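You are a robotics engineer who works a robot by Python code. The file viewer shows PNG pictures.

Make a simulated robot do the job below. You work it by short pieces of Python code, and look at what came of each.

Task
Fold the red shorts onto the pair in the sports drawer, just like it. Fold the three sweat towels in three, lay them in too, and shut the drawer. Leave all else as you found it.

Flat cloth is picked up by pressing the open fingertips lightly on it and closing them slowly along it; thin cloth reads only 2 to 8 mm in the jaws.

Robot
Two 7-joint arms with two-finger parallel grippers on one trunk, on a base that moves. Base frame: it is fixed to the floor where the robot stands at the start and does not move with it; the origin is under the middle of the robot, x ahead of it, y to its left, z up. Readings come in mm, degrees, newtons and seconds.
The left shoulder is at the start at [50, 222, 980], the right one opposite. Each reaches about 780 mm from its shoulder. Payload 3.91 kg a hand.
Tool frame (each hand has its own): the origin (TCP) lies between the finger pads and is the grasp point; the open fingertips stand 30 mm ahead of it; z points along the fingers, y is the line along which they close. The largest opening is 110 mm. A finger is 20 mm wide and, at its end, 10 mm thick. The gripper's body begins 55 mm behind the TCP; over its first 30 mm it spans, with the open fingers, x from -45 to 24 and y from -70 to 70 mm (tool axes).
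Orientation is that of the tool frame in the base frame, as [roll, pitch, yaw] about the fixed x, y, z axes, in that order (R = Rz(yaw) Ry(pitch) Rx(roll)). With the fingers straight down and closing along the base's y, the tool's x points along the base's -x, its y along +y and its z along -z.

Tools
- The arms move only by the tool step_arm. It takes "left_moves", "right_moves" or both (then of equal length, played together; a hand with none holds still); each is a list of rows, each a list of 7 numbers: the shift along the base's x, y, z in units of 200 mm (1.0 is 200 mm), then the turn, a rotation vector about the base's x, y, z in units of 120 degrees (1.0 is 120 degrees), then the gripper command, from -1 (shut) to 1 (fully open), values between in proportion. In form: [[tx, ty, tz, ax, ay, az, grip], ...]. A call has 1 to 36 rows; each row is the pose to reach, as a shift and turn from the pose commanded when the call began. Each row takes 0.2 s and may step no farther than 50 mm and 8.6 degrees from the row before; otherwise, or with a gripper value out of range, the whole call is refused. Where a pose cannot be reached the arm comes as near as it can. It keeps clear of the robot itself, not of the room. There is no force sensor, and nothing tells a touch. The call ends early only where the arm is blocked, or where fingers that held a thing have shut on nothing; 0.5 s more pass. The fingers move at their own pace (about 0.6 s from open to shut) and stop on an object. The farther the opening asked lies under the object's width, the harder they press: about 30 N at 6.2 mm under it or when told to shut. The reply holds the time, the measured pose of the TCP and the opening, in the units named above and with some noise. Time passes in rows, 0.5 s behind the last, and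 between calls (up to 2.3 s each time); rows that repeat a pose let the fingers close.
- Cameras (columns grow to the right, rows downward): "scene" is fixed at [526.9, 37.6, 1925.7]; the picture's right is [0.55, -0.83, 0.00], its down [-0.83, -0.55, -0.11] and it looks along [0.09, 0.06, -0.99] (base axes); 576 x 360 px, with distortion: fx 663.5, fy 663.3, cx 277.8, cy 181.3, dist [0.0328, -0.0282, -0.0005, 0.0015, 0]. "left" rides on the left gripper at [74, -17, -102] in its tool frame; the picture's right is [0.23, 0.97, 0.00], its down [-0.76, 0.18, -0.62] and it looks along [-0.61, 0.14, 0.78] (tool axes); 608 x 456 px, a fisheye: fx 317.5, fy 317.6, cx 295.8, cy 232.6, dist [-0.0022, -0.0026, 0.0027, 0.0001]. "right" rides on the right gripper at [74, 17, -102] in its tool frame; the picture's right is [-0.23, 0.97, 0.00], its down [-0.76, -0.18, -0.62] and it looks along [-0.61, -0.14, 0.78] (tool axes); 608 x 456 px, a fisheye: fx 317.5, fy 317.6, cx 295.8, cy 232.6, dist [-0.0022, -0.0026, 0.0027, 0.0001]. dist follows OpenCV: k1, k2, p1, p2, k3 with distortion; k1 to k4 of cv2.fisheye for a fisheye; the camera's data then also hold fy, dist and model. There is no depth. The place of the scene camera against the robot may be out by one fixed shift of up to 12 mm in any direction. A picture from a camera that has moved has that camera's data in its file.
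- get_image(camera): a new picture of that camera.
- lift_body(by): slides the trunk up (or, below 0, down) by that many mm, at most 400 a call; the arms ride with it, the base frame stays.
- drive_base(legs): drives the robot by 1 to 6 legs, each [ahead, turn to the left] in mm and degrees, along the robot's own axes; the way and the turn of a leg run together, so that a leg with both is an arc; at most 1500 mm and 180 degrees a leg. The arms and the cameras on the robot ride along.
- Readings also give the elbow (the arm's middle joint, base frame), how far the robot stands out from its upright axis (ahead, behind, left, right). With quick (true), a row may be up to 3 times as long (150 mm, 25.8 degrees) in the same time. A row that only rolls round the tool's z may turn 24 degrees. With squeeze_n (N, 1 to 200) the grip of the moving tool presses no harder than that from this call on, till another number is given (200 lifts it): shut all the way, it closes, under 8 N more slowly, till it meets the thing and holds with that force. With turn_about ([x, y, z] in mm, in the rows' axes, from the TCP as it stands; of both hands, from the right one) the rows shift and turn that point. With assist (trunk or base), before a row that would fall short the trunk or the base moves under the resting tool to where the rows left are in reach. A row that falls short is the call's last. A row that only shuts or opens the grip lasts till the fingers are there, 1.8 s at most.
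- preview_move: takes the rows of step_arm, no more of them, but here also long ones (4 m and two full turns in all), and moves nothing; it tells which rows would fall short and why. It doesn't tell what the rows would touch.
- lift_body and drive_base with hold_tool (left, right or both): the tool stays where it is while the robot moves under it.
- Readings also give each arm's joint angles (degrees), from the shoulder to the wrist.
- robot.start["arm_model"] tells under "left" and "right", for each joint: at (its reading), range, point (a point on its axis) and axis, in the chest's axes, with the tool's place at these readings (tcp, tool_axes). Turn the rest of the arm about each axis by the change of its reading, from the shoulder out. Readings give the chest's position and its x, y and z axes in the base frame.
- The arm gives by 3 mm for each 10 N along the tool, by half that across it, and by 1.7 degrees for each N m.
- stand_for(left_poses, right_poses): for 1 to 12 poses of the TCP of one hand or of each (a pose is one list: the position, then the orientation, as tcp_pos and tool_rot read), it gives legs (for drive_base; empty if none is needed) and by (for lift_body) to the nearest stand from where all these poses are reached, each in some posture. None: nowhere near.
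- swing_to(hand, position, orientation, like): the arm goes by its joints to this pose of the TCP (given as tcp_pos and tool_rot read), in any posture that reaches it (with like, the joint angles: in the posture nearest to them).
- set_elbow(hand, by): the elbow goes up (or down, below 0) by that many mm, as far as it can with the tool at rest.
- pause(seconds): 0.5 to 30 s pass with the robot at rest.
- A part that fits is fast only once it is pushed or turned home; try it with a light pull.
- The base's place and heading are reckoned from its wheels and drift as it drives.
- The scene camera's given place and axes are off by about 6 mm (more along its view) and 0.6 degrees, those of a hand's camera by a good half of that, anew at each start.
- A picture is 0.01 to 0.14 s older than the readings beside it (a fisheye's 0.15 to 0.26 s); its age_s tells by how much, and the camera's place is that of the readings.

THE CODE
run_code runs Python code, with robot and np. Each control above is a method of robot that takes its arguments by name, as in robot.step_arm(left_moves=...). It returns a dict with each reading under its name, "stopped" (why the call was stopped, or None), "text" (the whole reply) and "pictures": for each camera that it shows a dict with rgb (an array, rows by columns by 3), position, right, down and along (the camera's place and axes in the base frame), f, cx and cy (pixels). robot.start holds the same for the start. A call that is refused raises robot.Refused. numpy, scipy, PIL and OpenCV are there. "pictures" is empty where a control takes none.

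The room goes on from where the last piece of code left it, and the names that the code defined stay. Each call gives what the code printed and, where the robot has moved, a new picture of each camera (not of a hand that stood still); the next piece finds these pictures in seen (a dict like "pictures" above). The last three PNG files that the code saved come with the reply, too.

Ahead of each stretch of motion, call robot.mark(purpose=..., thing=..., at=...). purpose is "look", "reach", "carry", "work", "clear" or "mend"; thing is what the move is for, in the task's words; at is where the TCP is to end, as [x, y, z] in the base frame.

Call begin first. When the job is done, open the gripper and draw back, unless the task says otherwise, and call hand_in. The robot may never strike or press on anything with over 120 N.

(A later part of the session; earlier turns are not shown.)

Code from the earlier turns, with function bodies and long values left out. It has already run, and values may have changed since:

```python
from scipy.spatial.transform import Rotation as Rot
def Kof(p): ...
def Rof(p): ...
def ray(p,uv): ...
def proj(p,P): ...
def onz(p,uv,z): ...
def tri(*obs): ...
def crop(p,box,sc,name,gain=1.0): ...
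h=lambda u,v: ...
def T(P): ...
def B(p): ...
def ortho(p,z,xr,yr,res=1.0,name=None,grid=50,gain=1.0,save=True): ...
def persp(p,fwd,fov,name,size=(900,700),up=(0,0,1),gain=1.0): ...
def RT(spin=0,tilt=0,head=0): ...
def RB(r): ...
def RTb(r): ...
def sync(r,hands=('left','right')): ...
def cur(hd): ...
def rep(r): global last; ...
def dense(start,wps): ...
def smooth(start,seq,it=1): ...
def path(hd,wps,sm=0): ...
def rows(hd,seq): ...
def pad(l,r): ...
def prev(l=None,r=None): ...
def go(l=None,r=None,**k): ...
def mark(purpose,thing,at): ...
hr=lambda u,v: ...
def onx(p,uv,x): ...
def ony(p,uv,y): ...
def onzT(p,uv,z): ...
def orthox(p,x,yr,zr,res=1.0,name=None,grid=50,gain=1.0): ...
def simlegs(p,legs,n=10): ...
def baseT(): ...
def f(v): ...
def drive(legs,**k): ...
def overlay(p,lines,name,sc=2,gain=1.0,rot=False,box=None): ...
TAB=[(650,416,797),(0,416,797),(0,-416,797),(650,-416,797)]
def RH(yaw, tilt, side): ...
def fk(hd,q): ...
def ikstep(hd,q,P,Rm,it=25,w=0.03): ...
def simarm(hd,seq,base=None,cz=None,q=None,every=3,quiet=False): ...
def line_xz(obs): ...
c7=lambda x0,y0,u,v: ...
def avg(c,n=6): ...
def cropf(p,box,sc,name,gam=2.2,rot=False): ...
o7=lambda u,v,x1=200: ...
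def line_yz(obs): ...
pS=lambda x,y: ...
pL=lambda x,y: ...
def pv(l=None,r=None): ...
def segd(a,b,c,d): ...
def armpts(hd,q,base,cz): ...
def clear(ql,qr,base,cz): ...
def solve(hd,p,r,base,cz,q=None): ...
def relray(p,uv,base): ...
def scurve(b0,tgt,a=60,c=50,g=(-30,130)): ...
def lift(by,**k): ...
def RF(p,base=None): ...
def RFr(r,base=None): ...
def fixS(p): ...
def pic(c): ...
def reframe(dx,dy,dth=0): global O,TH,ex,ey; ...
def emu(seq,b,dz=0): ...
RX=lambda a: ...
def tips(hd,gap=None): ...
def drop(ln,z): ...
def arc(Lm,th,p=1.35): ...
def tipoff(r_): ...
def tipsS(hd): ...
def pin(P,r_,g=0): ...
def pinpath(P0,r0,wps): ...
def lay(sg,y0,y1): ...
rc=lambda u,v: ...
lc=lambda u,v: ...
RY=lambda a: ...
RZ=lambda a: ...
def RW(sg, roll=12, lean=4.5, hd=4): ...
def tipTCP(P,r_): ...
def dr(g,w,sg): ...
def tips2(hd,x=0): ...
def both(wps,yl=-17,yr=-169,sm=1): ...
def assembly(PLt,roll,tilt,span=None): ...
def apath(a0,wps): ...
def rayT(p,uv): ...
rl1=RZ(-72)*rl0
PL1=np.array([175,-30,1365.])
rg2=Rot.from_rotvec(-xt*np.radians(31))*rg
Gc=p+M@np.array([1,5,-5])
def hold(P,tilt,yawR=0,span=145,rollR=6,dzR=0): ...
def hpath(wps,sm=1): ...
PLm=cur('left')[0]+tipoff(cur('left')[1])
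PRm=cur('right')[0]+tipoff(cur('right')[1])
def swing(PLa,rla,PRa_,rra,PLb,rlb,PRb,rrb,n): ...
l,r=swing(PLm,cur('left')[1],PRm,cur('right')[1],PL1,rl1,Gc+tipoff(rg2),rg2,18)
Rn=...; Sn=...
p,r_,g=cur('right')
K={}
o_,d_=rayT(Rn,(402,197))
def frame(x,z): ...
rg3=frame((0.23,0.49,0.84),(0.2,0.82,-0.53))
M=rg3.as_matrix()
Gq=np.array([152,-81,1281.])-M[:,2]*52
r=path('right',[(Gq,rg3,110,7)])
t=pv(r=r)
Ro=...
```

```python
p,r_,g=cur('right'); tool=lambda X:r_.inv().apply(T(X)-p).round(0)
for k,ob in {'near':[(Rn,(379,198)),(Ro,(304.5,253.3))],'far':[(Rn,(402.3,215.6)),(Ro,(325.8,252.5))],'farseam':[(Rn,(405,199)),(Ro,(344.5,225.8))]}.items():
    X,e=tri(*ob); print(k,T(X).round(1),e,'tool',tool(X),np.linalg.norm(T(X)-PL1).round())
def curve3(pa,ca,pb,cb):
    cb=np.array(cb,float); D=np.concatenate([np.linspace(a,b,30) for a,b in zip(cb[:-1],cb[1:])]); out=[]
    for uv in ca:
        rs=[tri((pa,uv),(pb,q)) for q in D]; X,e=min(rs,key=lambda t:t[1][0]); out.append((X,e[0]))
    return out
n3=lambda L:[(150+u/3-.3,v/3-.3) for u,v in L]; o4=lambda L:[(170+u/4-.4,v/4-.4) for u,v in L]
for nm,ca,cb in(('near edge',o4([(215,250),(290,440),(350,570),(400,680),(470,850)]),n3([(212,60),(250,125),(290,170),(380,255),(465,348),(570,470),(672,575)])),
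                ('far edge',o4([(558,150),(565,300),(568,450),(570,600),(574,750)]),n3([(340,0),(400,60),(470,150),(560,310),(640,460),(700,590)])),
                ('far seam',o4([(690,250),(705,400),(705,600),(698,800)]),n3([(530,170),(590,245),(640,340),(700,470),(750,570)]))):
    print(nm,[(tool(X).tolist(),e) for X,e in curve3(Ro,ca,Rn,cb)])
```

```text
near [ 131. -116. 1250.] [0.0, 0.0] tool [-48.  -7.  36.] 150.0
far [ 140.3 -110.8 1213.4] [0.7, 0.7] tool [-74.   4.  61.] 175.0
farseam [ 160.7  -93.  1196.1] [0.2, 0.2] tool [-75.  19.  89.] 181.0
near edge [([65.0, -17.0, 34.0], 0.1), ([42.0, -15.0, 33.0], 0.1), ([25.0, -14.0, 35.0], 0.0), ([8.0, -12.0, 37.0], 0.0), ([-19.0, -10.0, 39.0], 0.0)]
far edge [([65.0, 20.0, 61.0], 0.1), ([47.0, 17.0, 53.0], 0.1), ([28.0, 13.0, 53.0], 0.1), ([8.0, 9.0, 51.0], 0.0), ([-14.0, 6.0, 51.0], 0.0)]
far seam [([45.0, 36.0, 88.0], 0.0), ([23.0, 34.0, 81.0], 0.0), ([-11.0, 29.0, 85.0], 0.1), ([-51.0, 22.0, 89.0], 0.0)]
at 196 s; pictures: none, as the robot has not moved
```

```python
Np=np.array([12,-26,73.]); Fp=np.array([-14,27,84.]); yp=(Fp-Np)/np.linalg.norm(Fp-Np)
zp=np.array([0,-0.2,0.98]); zp-=yp*(zp@yp); zp/=np.linalg.norm(zp)
rg4=r_*Rot.from_matrix(np.c_[np.cross(yp,zp),yp,zp]); G4=p+r_.apply((Np+Fp)/2-30*zp); M4=rg4.as_matrix()
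r=path('right',[(G4-M4[:,2]*35,rg4,104,4),(G4,rg4,104,2)])
t=pv(r=r); print(t)
if t.startswith('every'):
    mark('mend','red shorts',G4); o=go(r=r)
    Rp=pic('right'); cropf(Rp,(110,0,500,340),3,'a.png',2.0)
```

```text
every row is in reach
t 197.2 stopped None
  left T [ 160.8  -24.3 1388.1] cmd [ 162.6  -24.6 1387.2] gap 10.4 q [133.7, 27.1, -87.2, 85.8, 108.0, -89.5, -93.9] elb [ -43.  250. 1424.]
  right T [ 157.3  -86.1 1282.1] cmd [ 157.4  -85.8 1281.1] gap 104.0 q [112.3, 38.2, -93.3, 94.8, -34.3, 50.0, -4.8] elb [ -10. -480. 1326.]
  base T [-289.  -90.] 0.2 chest z 1233.9 out [530.0, 290.0, 400.0, 450.0]
at 198 s; pictures: scene, right, a.png
```

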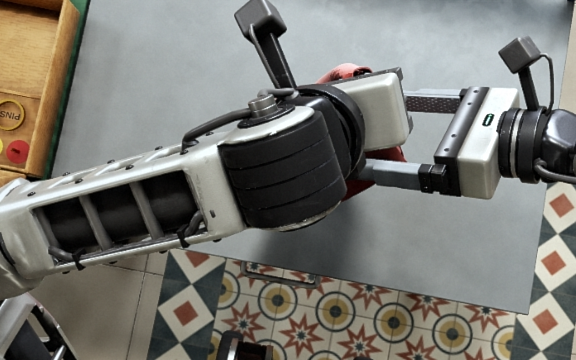

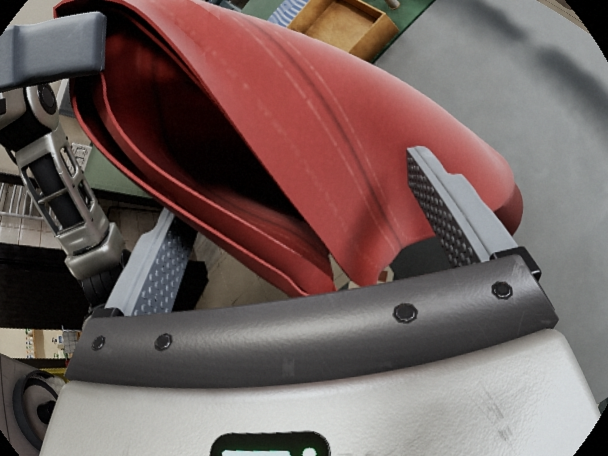

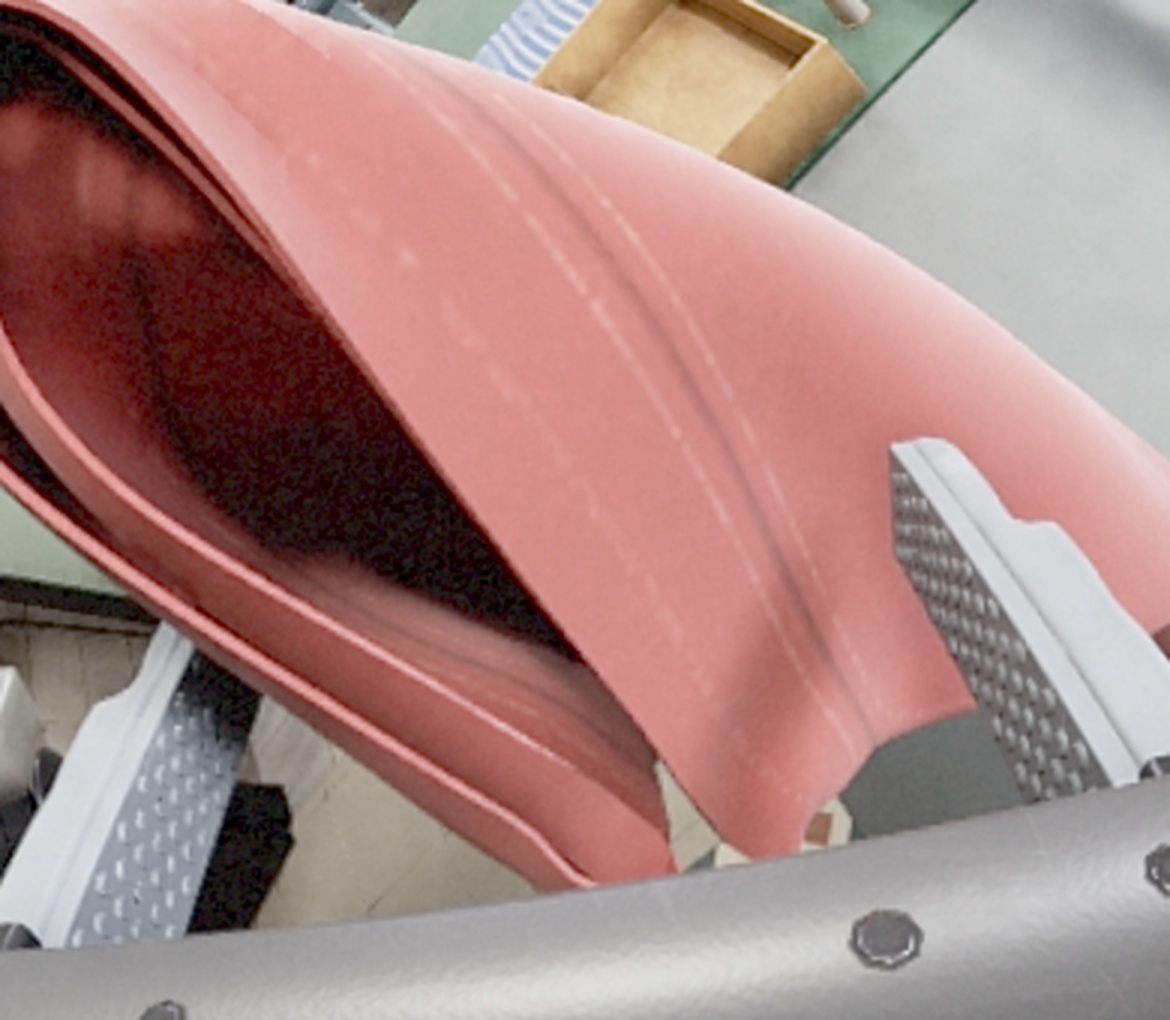

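```python
G5=G4+M4@np.array([3,-24,2])
r=path('right',[(G4,None,62,3),(G5,None,10,7),(None,None,0,1)])
mark('mend','red shorts',G5); o=go(r=r)
Rp=pic('right'); cropf(Rp,(110,0,500,340),3,'a.png',2.0); cropf(pic('scene'),(330,90,470,230),6,'b.png',1.3)
```

```text
t 200.2 stopped None
  left T [ 160.7  -24.2 1388.2] cmd [ 162.6  -24.6 1387.2] gap 10.4 q [133.8, 27.1, -87.2, 85.8, 108.0, -89.5, -93.9] elb [ -43.  250. 1424.]
  right T [ 140.6  -75.7 1295.7] cmd [ 140.7  -75.2 1295.1] gap 5.4 q [114.9, 37.7, -93.1, 97.3, -34.7, 48.6, -0.8] elb [ -14. -478. 1337.]
  base T [-289.  -90.] 0.2 chest z 1233.9 out [520.0, 290.0, 400.0, 450.0]
at 202 s; pictures: scene, right, a.png, b.png
```

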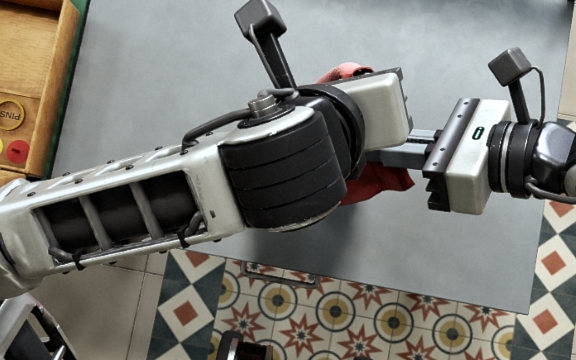

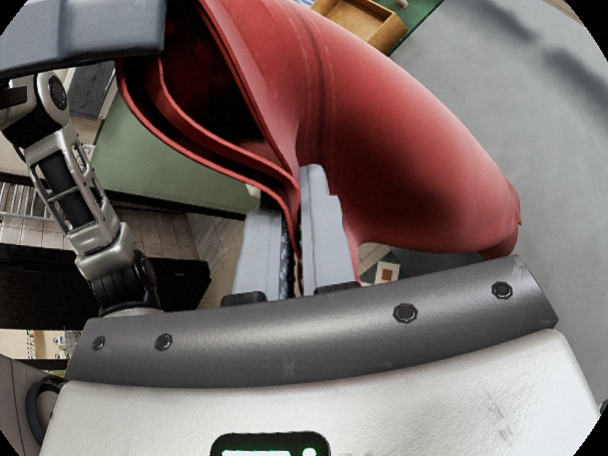

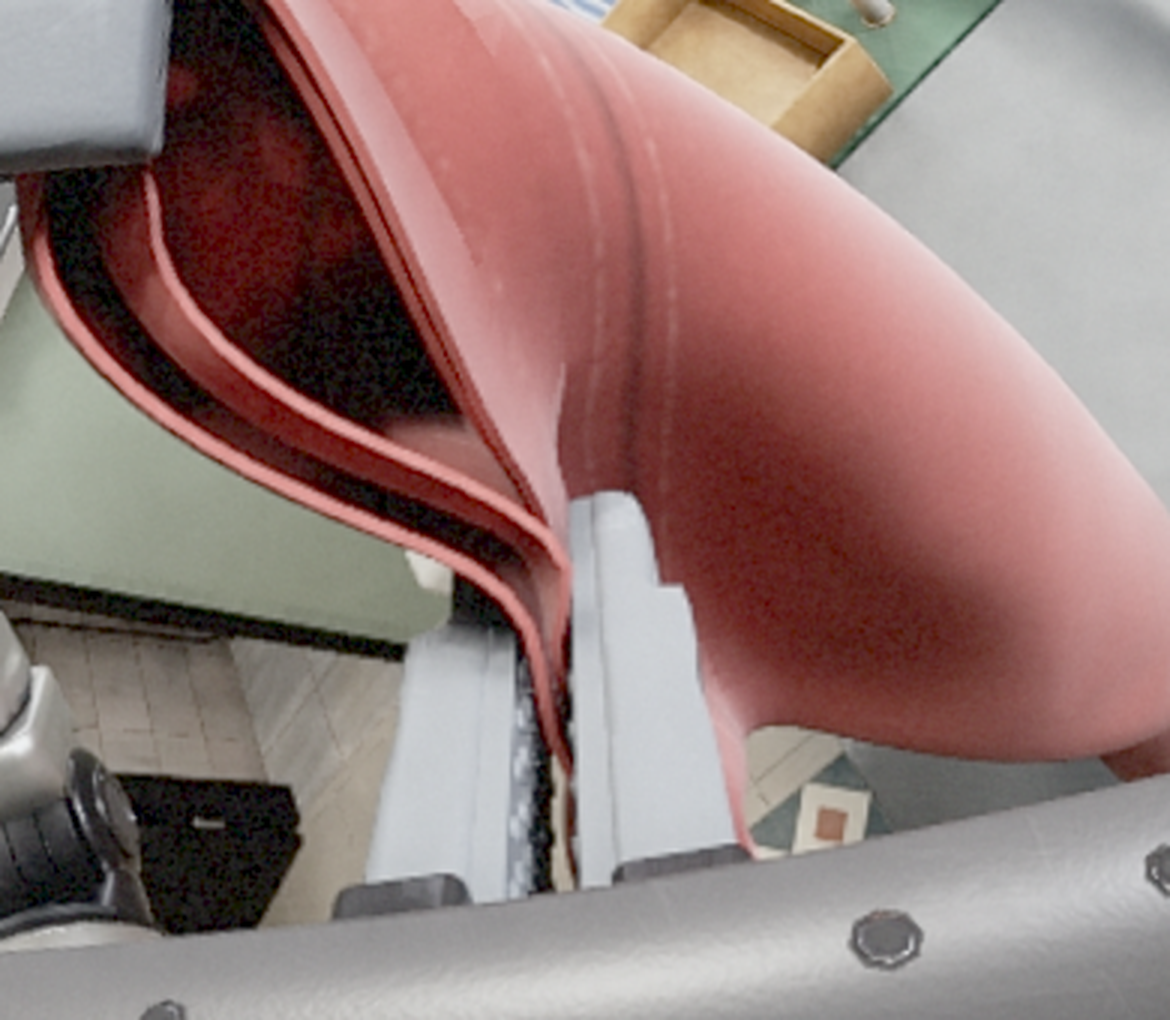

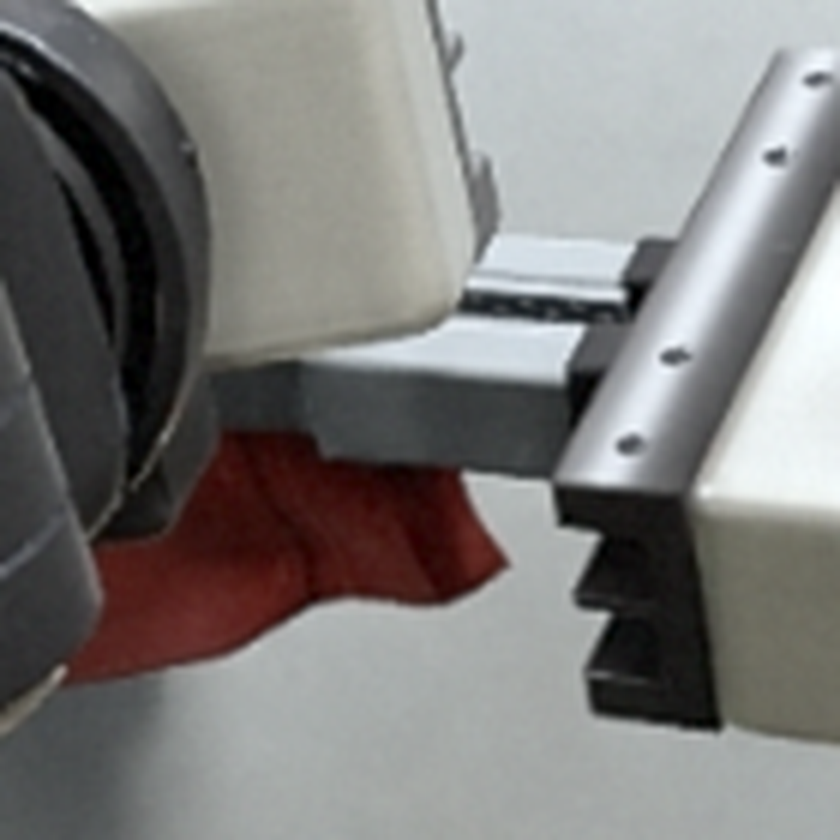

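```python
pl,rl,_=cur('left'); zl=rl.as_matrix()[:,2]
rlook=RT(-80,0,0)
l=path('left',[(None,None,45,3),(pl-zl*45+[0,15,0],None,60,2),((120,200,1330),rlook,70,7)])
t=pv(l); print(t)
if t.startswith('every'):
    mark('clear','red shorts',l[-1][0]); o=go(l)
    print(o['right_finger_gap'])
    pr,rr,_=cur('right'); Pr=pr+tipoff(rr)
    z0=rr.as_matrix()[:,2]; ax=np.cross(z0,[0,0,-1.]); rmid=Rot.from_rotvec(ax/np.linalg.norm(ax)*np.arccos(-z0[2]))*rr
    hx=np.degrees(np.arctan2(rmid.as_matrix()[1,0],rmid.as_matrix()[0,0])); print('x heading',hx)
    n=26; r=[]
    for i in range(1,n+1):
        s=i/n; s2=min(1,s*1.8); s3=np.clip((s-0.1)/0.9,0,1); s3=0.7*s3+0.3*(3*s3**2-2*s3**3)
        ro=RZ((-90-hx)*s3)*Rot.from_rotvec(ax/np.linalg.norm(ax)*np.arccos(-z0[2])*s2)*rr
        r.append(pin(Pr+(np.array([110,-165,1300])-Pr)*np.array([s,s,s2]),ro))
    print(pv(r=r)); simarm('right',r,every=5)
```

```text
every row is in reach
Traceback (most recent call last):
  File "code81", line 7, in <module>
    mark('clear','red shorts',l[-1][0]); o=go(l)
                                           ~~^^^
  File "code4", line 69, in go
    o=robot.step_arm(**kw)
Refused: row 6 steps farther than a row can; nothing moved
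at 202 s; pictures: scene
```

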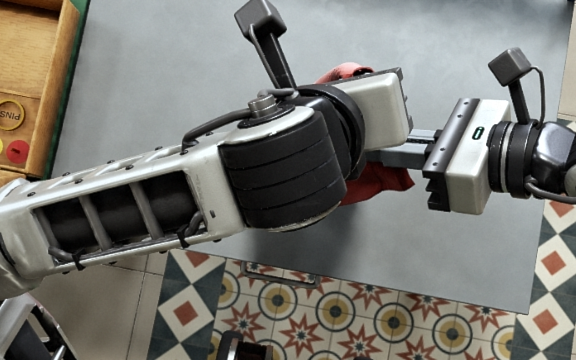

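```python
rlook=RT(-100,-10,0)
l=path('left',[(None,None,45,3),(pl-zl*45+[0,15,0],None,60,2),((100,190,1280),RT(-100,0,0),70,None)])
t=pv(l); print(t)
if t.startswith('every'):
    mark('clear','red shorts',l[-1][0]); o=go(l)
    pr,rr,_=cur('right'); Pr=pr+tipoff(rr)
    z0=rr.as_matrix()[:,2]; ax=np.cross(z0,[0,0,-1.]); rmid=Rot.from_rotvec(ax/np.linalg.norm(ax)*np.arccos(-z0[2]))*rr
    hx=np.degrees(np.arctan2(rmid.as_matrix()[1,0],rmid.as_matrix()[0,0])); print('x heading',hx)
    n=28; r=[]
    for i in range(1,n+1):
        s=i/n; s2=min(1,s*1.6); s3=np.clip((s-0.1)/0.9,0,1); s3=0.7*s3+0.3*(3*s3**2-2*s3**3)
        ro=RZ((-90-hx)*s3)*Rot.from_rotvec(ax/np.linalg.norm(ax)*np.arccos(-z0[2])*s2)*rr
        r.append(pin(Pr+(np.array([110,-165,1300])-Pr)*np.array([s,s,s2]),ro))
    print(pv(r=r)); simarm('right',r,every=5)
```

```text
every row is in reach
t 205.8 stopped None
  left T [  97.9  190.3 1280.9] cmd [ 100.  190. 1280.] gap 68.4 q [134.0, 55.1, -101.9, 97.6, 118.3, -110.7, -55.0] elb [-104.  365. 1360.]
  right T [ 140.6  -75.6 1295.7] cmd [ 140.7  -75.2 1295.1] gap 5.4 q [115.0, 37.6, -93.1, 97.1, -34.6, 48.8, -0.7] elb [ -13. -477. 1337.]
  base T [-289.  -90.] 0.2 chest z 1233.6 out [520.0, 290.0, 520.0, 450.0]
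x heading 50.929614474108995
every row is in reach
0 [ 140.  -78. 1297.] [116.  37. -93.  96. -37.  52.   2.] err 0 0 elb [ -13. -474. 1343.]
5 [ 130.  -93. 1308.] [126.  33. -94.  97. -52.  63.  29.] err 0 0 elb [ -27. -459. 1385.]
10 [ 122. -104. 1317.] [133.  24. -94.  92. -59.  81.  63.] err 0 0 elb [ -32. -416. 1422.]
15 [ 121. -118. 1324.] [135.  14. -99.  77. -52.  99.  87.] err 0 0 elb [ -29. -367. 1439.]
20 [ 118. -137. 1326.] [ 138.   15. -105.   76.  -45.  101.  114.] err 0 0 elb [ -38. -370. 1447.]
25 [ 112. -157. 1326.] [ 141.   18. -109.   79.  -43.   99.  138.] err 0 0 elb [ -53. -386. 1455.]
27 [ 110. -165. 1326.] [ 143.   19. -111.   81.  -42.   99.  146.] err 0 0 elb [ -59. -392. 1458.]
at 206 s; pictures: scene, left
```

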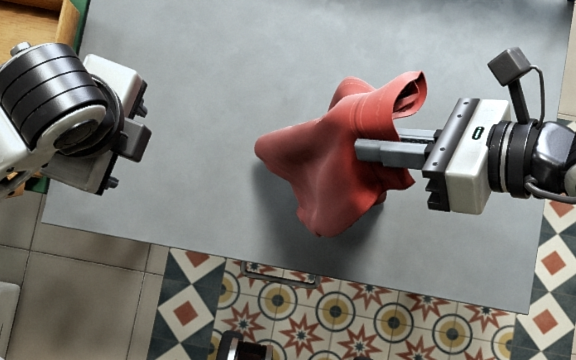

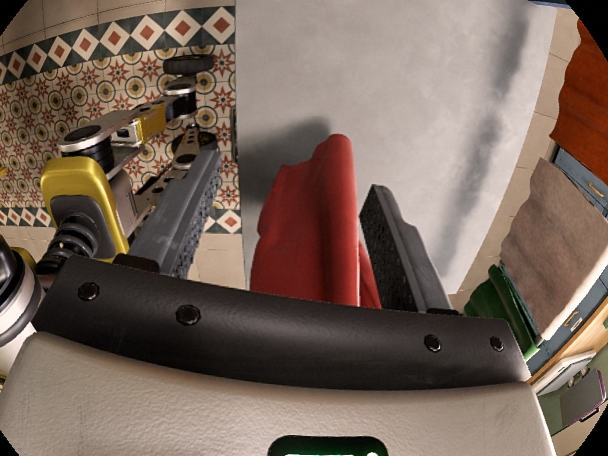

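```python
print(len(r), r[0], r[-1])
print(baseT(), cur('left'), cur('right'))
```

```text
28 (array([ 139.58598217,  -78.42995419, 1297.43015049]), Rotation.from_matrix(array([[ 0.62896104,  0.77743045,  0.00314844],
                            [ 0.42902997, -0.35046776,  0.83252966],
                            [ 0.64833733, -0.52227794, -0.55397153]])), 0) (array([ 110., -165., 1326.]), Rotation.from_matrix(array([[-2.22044605e-16, -1.00000000e+00,  7.85046229e-17],
                            [-1.00000000e+00,  2.22044605e-16, -2.35513869e-16],
                            [ 2.35513869e-16, -7.85046229e-17, -1.00000000e+00]])), 0)
(np.float64(-289.260018860829), np.float64(-90.2394142972539), np.float64(0.2164404509606186)) (array([ 100.,  190., 1280.]), Rotation.from_matrix(array([[ 1.73648178e-01,  9.84807753e-01, -6.72070778e-17],
                            [ 9.84807753e-01, -1.73648178e-01, -9.26257649e-17],
                            [-1.02888958e-16, -5.01017560e-17, -1.00000000e+00]])), 70.0) (array([ 140.6816912 ,  -75.24166129, 1295.08620333]), Rotation.from_matrix(array([[ 0.62881206,  0.77755046,  0.00326767],
                            [ 0.38963526, -0.31873275,  0.86405659],
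                            [ 0.67288912, -0.54205601, -0.50338407]])), 0.0)
at 206 s; pictures: none, as the robot has not moved
```

```python
pS=avg('scene',4); pL=avg('left',3); pR=avg('right',3)
cropf(pS,(0,0,576,360),2,'s.png',1.3); cropf(pL,(0,0,608,456),2,'l.png',1.5); cropf(pR,(0,0,608,456),2,'r.png',1.5)
```

```text
at 209 s; pictures: s.png, l.png, r.png
```

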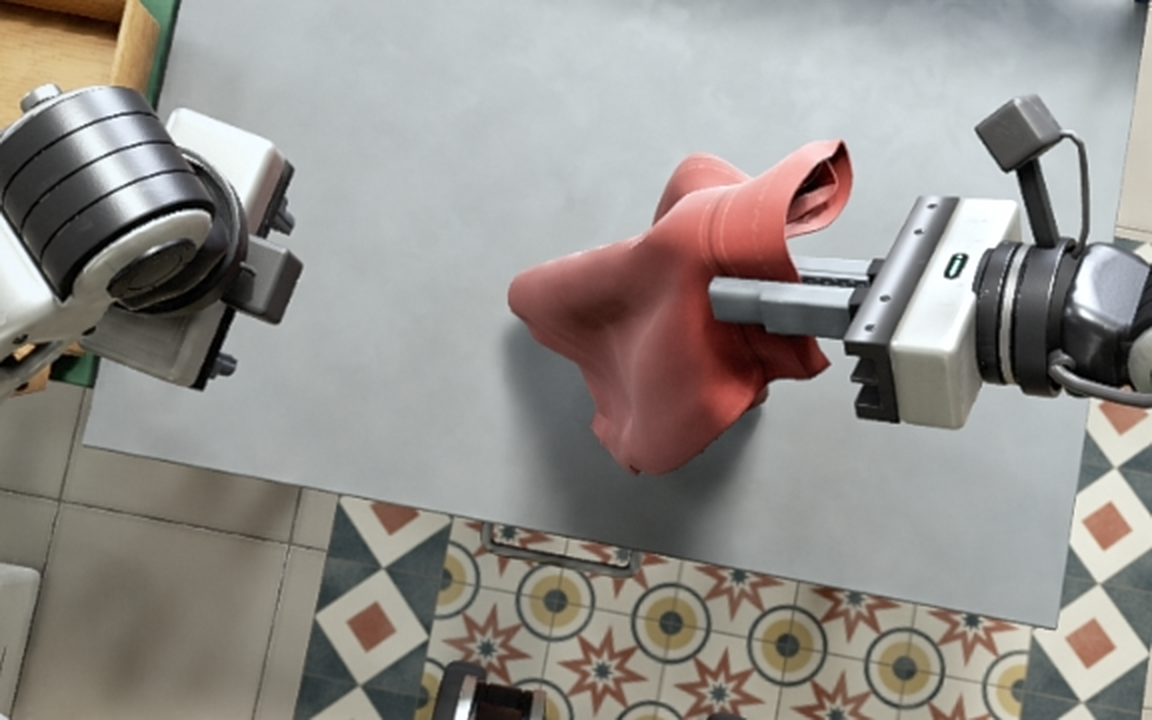

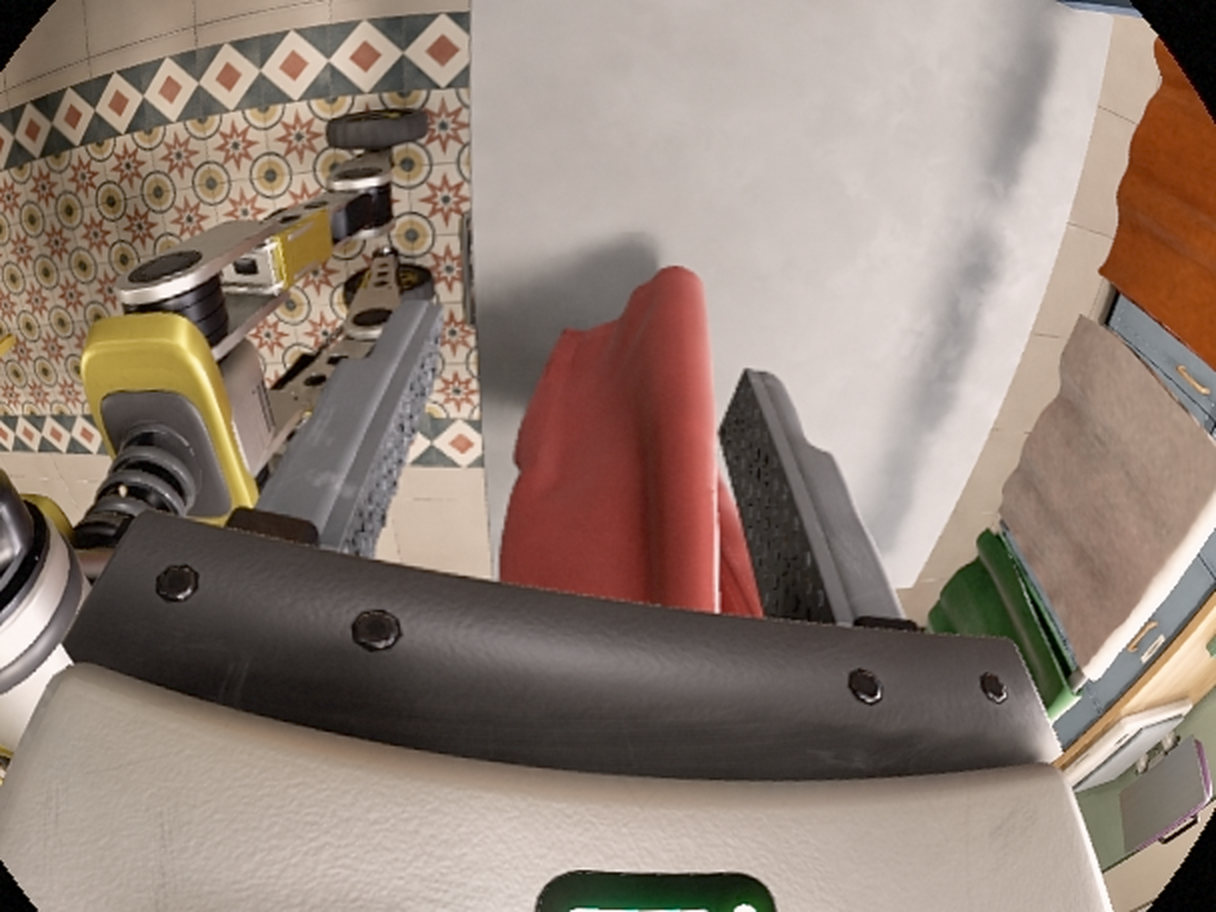

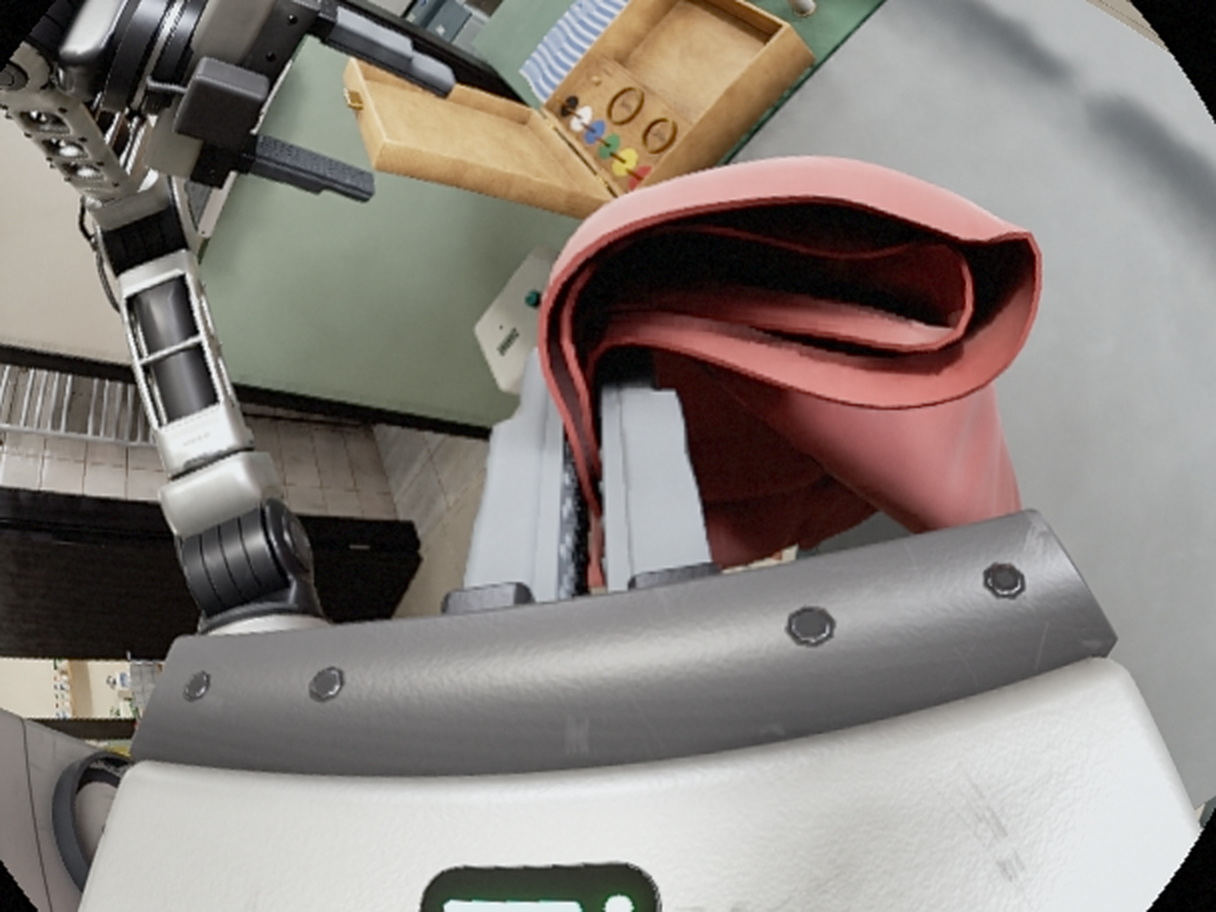

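```python
def steps(hd,seq):
    p,r_,g=cur(hd); mx=0;ma=0
    for P,Rr,G in seq:
        mx=max(mx,np.linalg.norm(P-p)); ma=max(ma,np.degrees((Rr*r_.inv()).magnitude())); p,r_=P,Rr
    return round(mx,1),round(ma,1)
print(steps('right',r)); print(pv(None,r))
q,w,E=simarm('right',r,every=4)
```

```text
(np.float64(4.4), np.float64(7.3))
every row is in reach
0 [ 140.  -78. 1297.] [116.  37. -93.  96. -37.  52.   2.] err 0 0 elb [ -13. -474. 1343.]
4 [ 132.  -90. 1306.] [124.  34. -93.  97. -48.  61.  22.] err 0 0 elb [ -23. -463. 1375.]
8 [ 124. -100. 1314.] [131.  29. -94.  96. -58.  73.  50.] err 0 0 elb [ -32. -436. 1409.]
12 [ 121. -109. 1320.] [134.  20. -95.  87. -58.  89.  73.] err 0 0 elb [ -31. -394. 1432.]
16 [ 121. -121. 1325.] [ 135.   13. -101.   74.  -49.  101.   91.] err 0 0 elb [ -28. -360. 1440.]
20 [ 118. -137. 1326.] [ 138.   15. -105.   76.  -45.  101.  114.] err 0 0 elb [ -38. -370. 1447.]
24 [ 113. -153. 1326.] [ 141.   17. -108.   79.  -43.  100.  134.] err 0 0 elb [ -50. -383. 1454.]
27 [ 110. -165. 1326.] [ 143.   19. -111.   81.  -42.   99.  146.] err 0 0 elb [ -59. -392. 1458.]
at 209 s; pictures: scene
```

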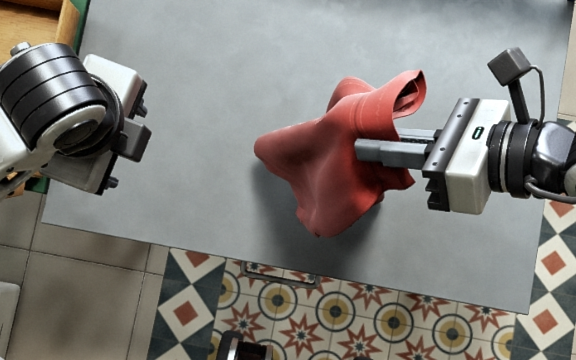

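```python
mark('carry','red shorts',r[-1][0])
o=go(None,r)
pS=avg('scene',3); pL=avg('left',3); pR=avg('right',3)
cropf(pS,(0,0,576,360),2,'s.png',1.3); cropf(pL,(0,0,608,456),2,'l.png',1.5); cropf(pR,(0,0,608,456),2,'r.png',1.5)
```

```text
t 215.2 stopped None
  left T [  98.   189.9 1280.7] cmd [ 100.  190. 1280.] gap 68.4 q [134.0, 55.1, -101.9, 97.7, 118.2, -110.5, -55.1] elb [-104.  365. 1360.]
  right T [ 110.1 -165.7 1326.7] cmd [ 110. -165. 1326.] gap 5.4 q [149.8, 16.1, -121.7, 81.0, -34.0, 93.8, 139.9] elb [ -83. -378. 1480.]
  base T [-289.  -90.] 0.2 chest z 1234.1 out [460.0, 290.0, 520.0, 360.0]
at 219 s; pictures: scene, right, s.png, l.png, r.png
```

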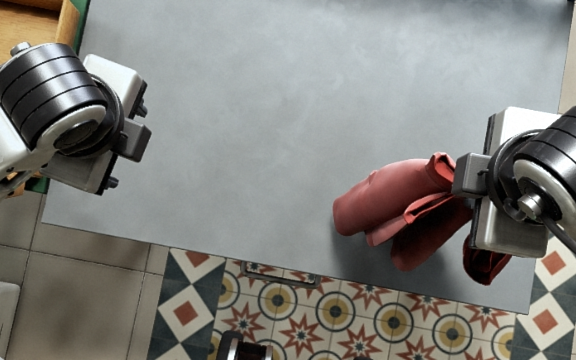

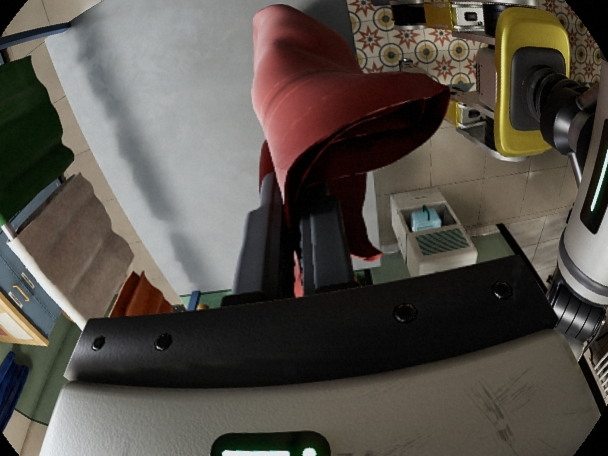

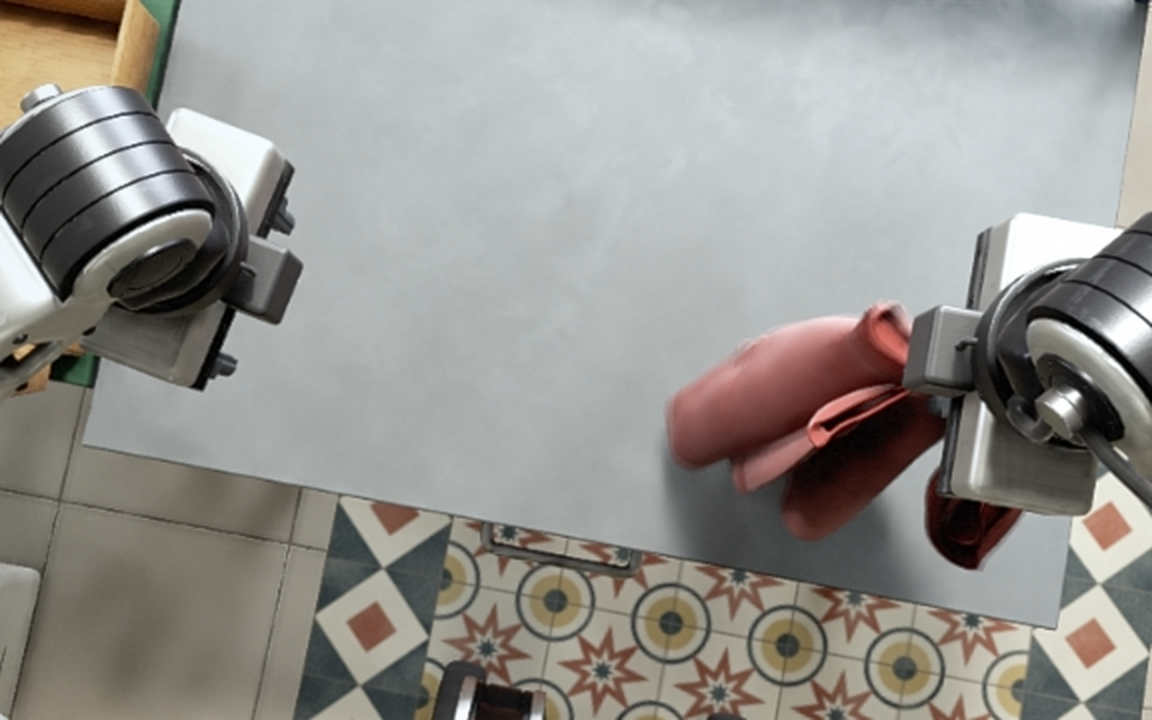

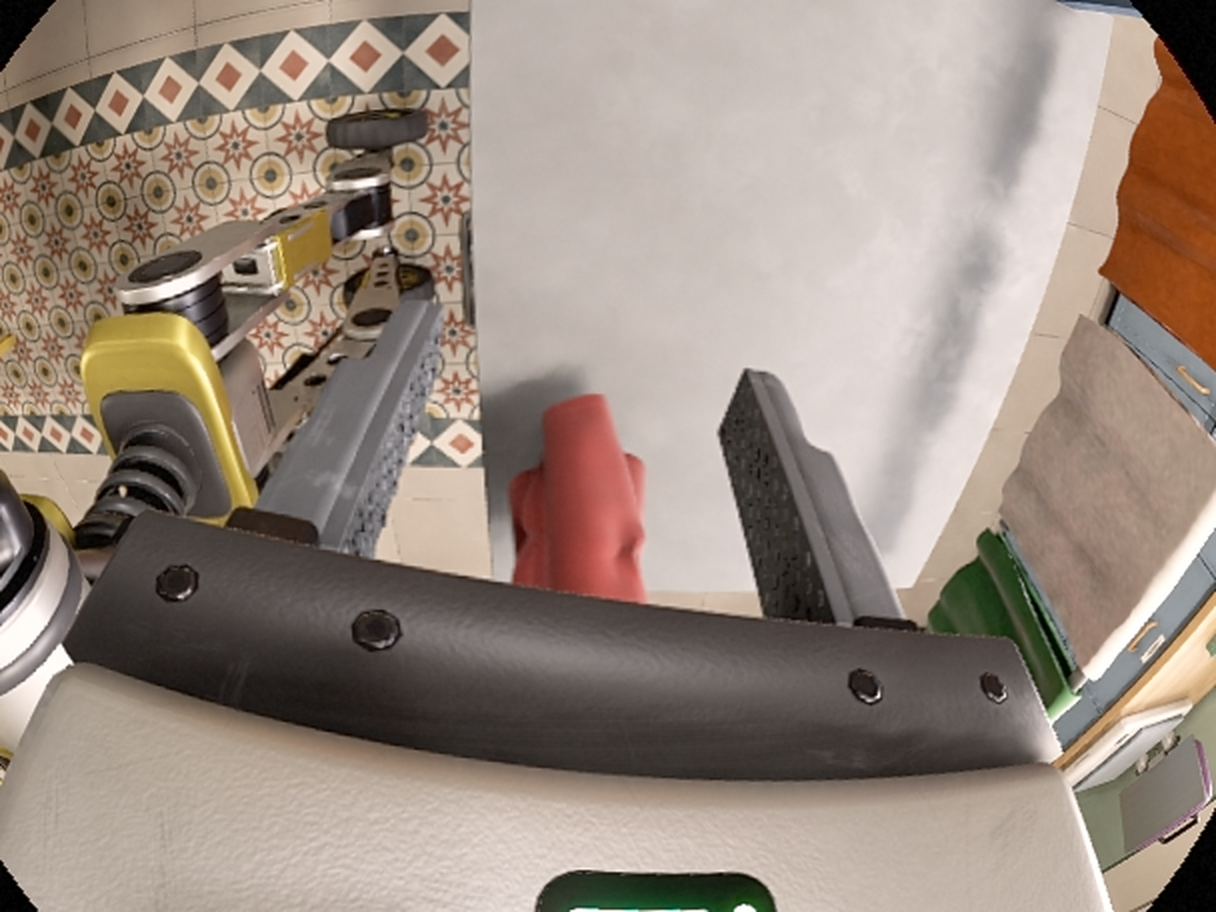

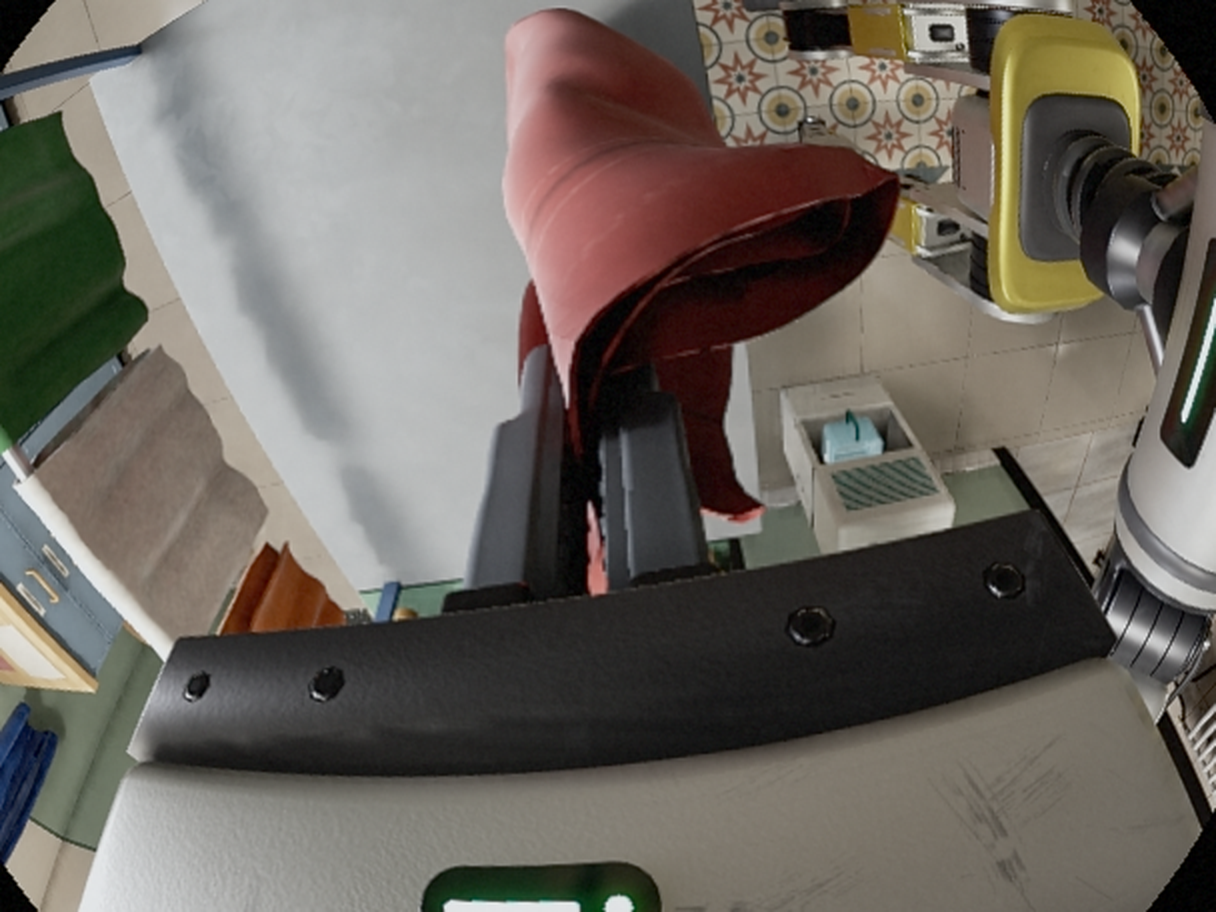

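```python
pS=avg('scene',8); pR=avg('right',5); pL=avg('left',5)
cropf(pS,(310,110,576,330),5,'s.png',1.6); cropf(pR,(200,0,480,300),4,'r.png',2.4); cropf(pL,(220,170,380,320),6,'l.png',1.6)
```

```text
at 219 s; pictures: s.png, r.png, l.png
```

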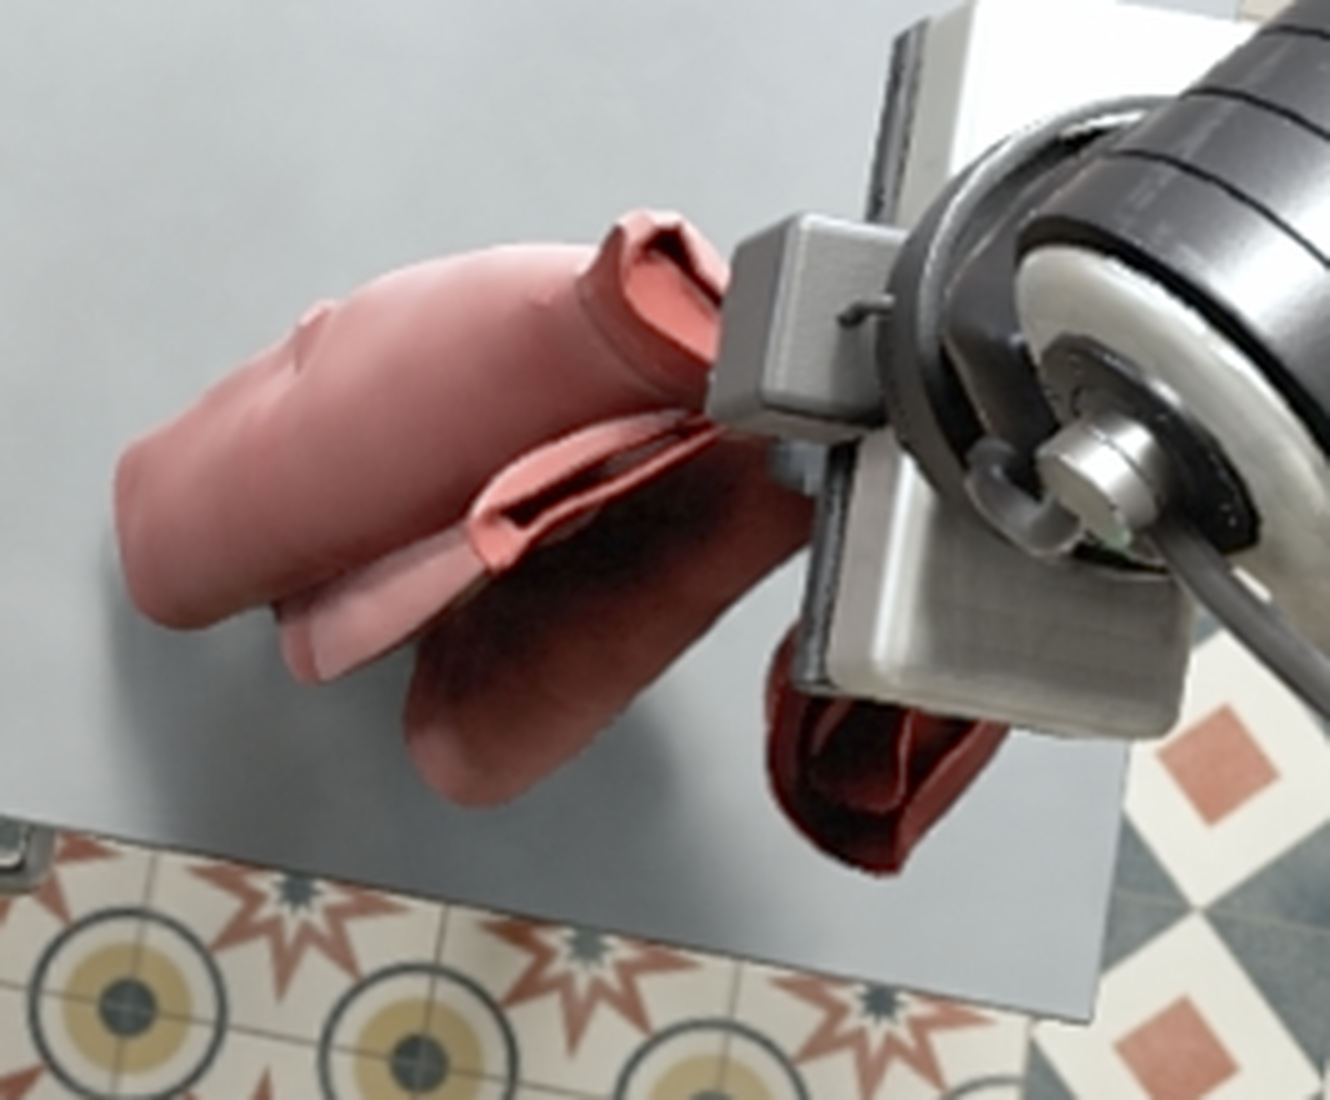

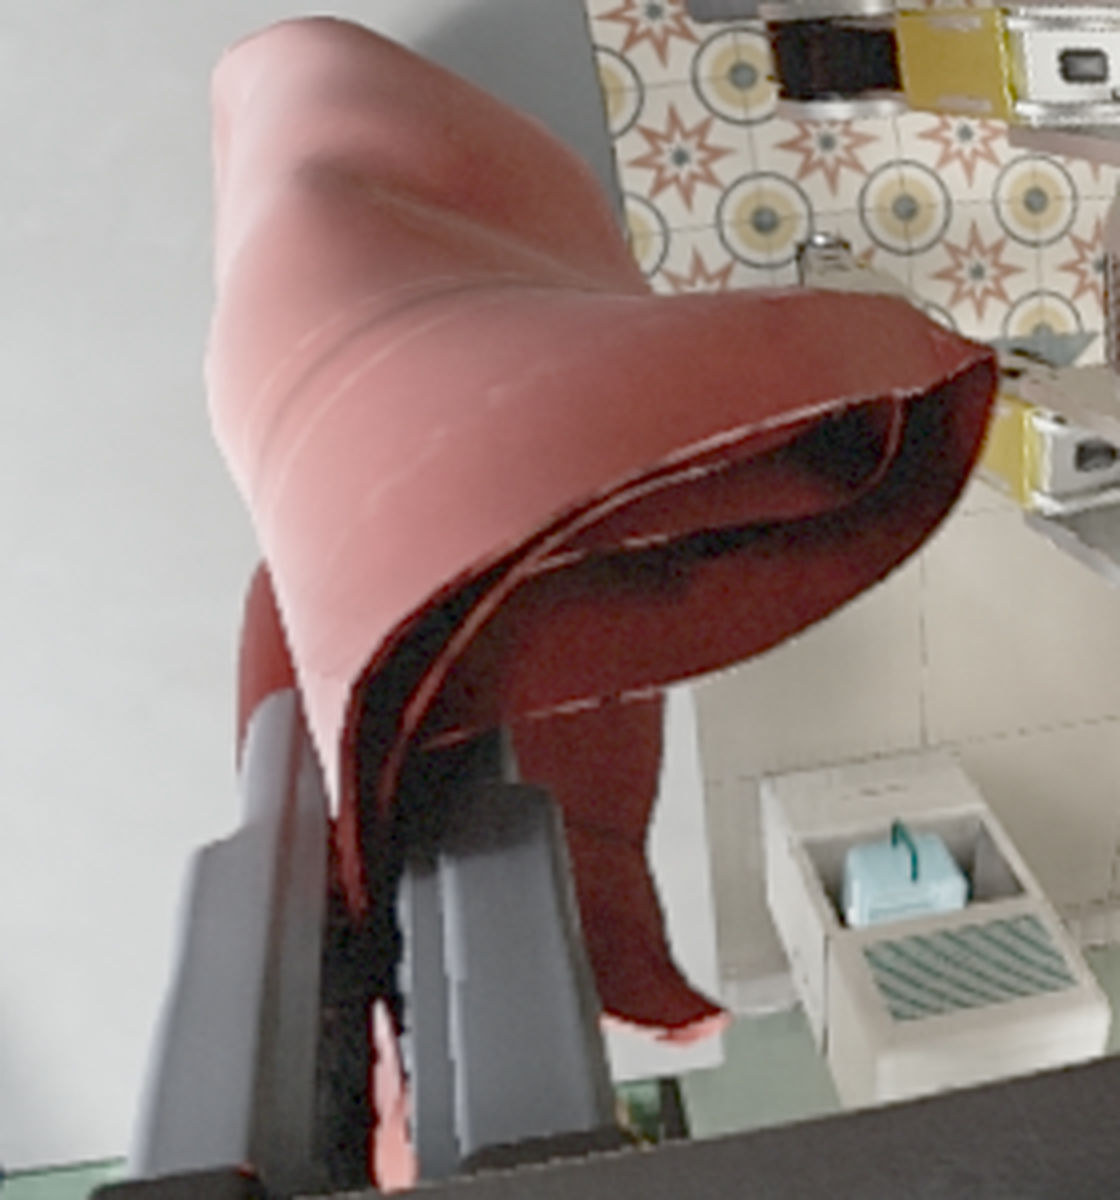

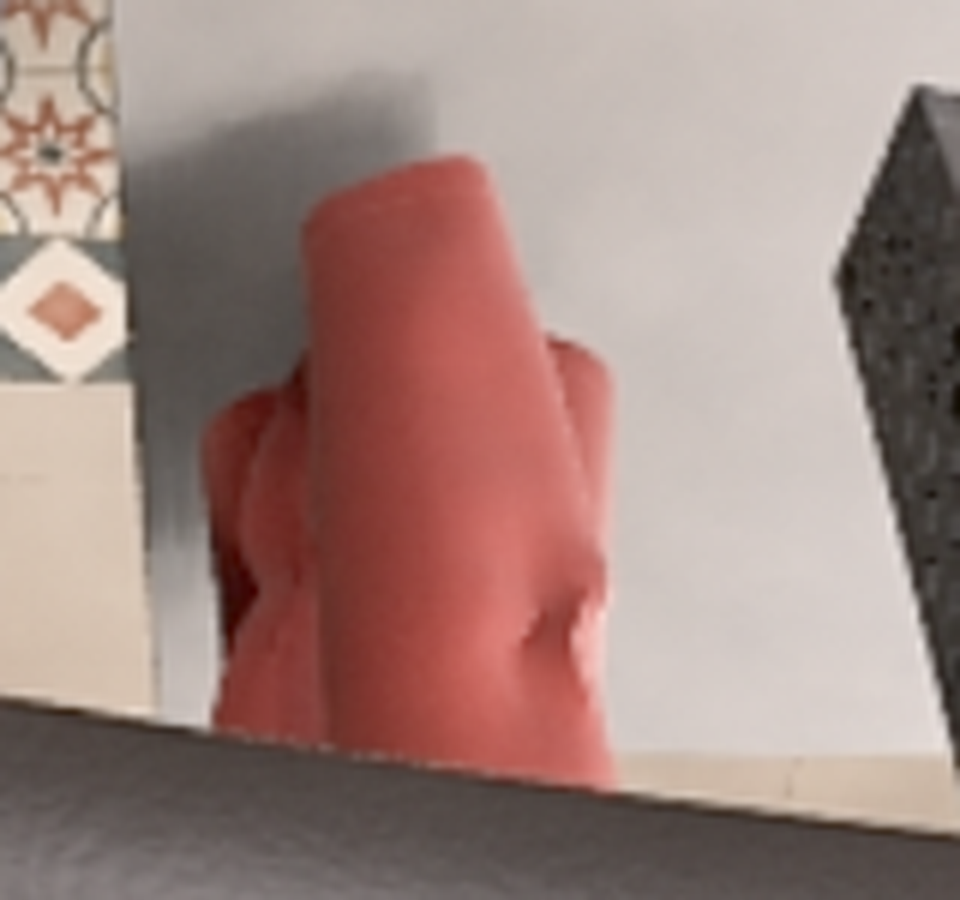

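```python
for nm,uv in dict(far=(443,153),near=(407,219),fold=(488,283.5)).items():
    print(nm,[onzT(pS,uv,z)[0].round(0) for z in (1330,1300,1270,1240)])
X,e=tri((pS,(488,283.5)),(pR,(200+995/4,352/4))); print('fold',T(X),e)
X,e=tri((pS,(407,219)),(pR,(200+715/4,1020/4))); print('near corner',T(X),e)
X,e=tri((pS,(310+120/5,110+520/5)),(pL,(220+430/6,170+165/6))); print('hem far',T(X),e)
overlay(pS,tips2('right')+tips2('left')+TAB,'s.png',2,1.4)
```

```text
far [array([ 139., -118., 1330.]), array([ 145., -125., 1300.]), array([ 151., -131., 1270.]), array([ 157., -138., 1240.])]
near [array([  74.,  -96., 1330.]), array([  77., -101., 1300.]), array([  79., -107., 1270.]), array([  82., -112., 1240.])]
fold [array([  31., -175., 1330.]), array([  31., -185., 1300.]), array([  32., -194., 1270.]), array([  32., -204., 1240.])]
fold [  28.99720875 -193.72321532 1278.6       ] [3.4, 3.4]
near corner [  75.50915609 -103.52433087 1290.6       ] [2.1, 2.1]
hem far [104.30883869 -66.09869418 850.2       ] [3.1, 3.1]
at 219 s; pictures: s.png
```

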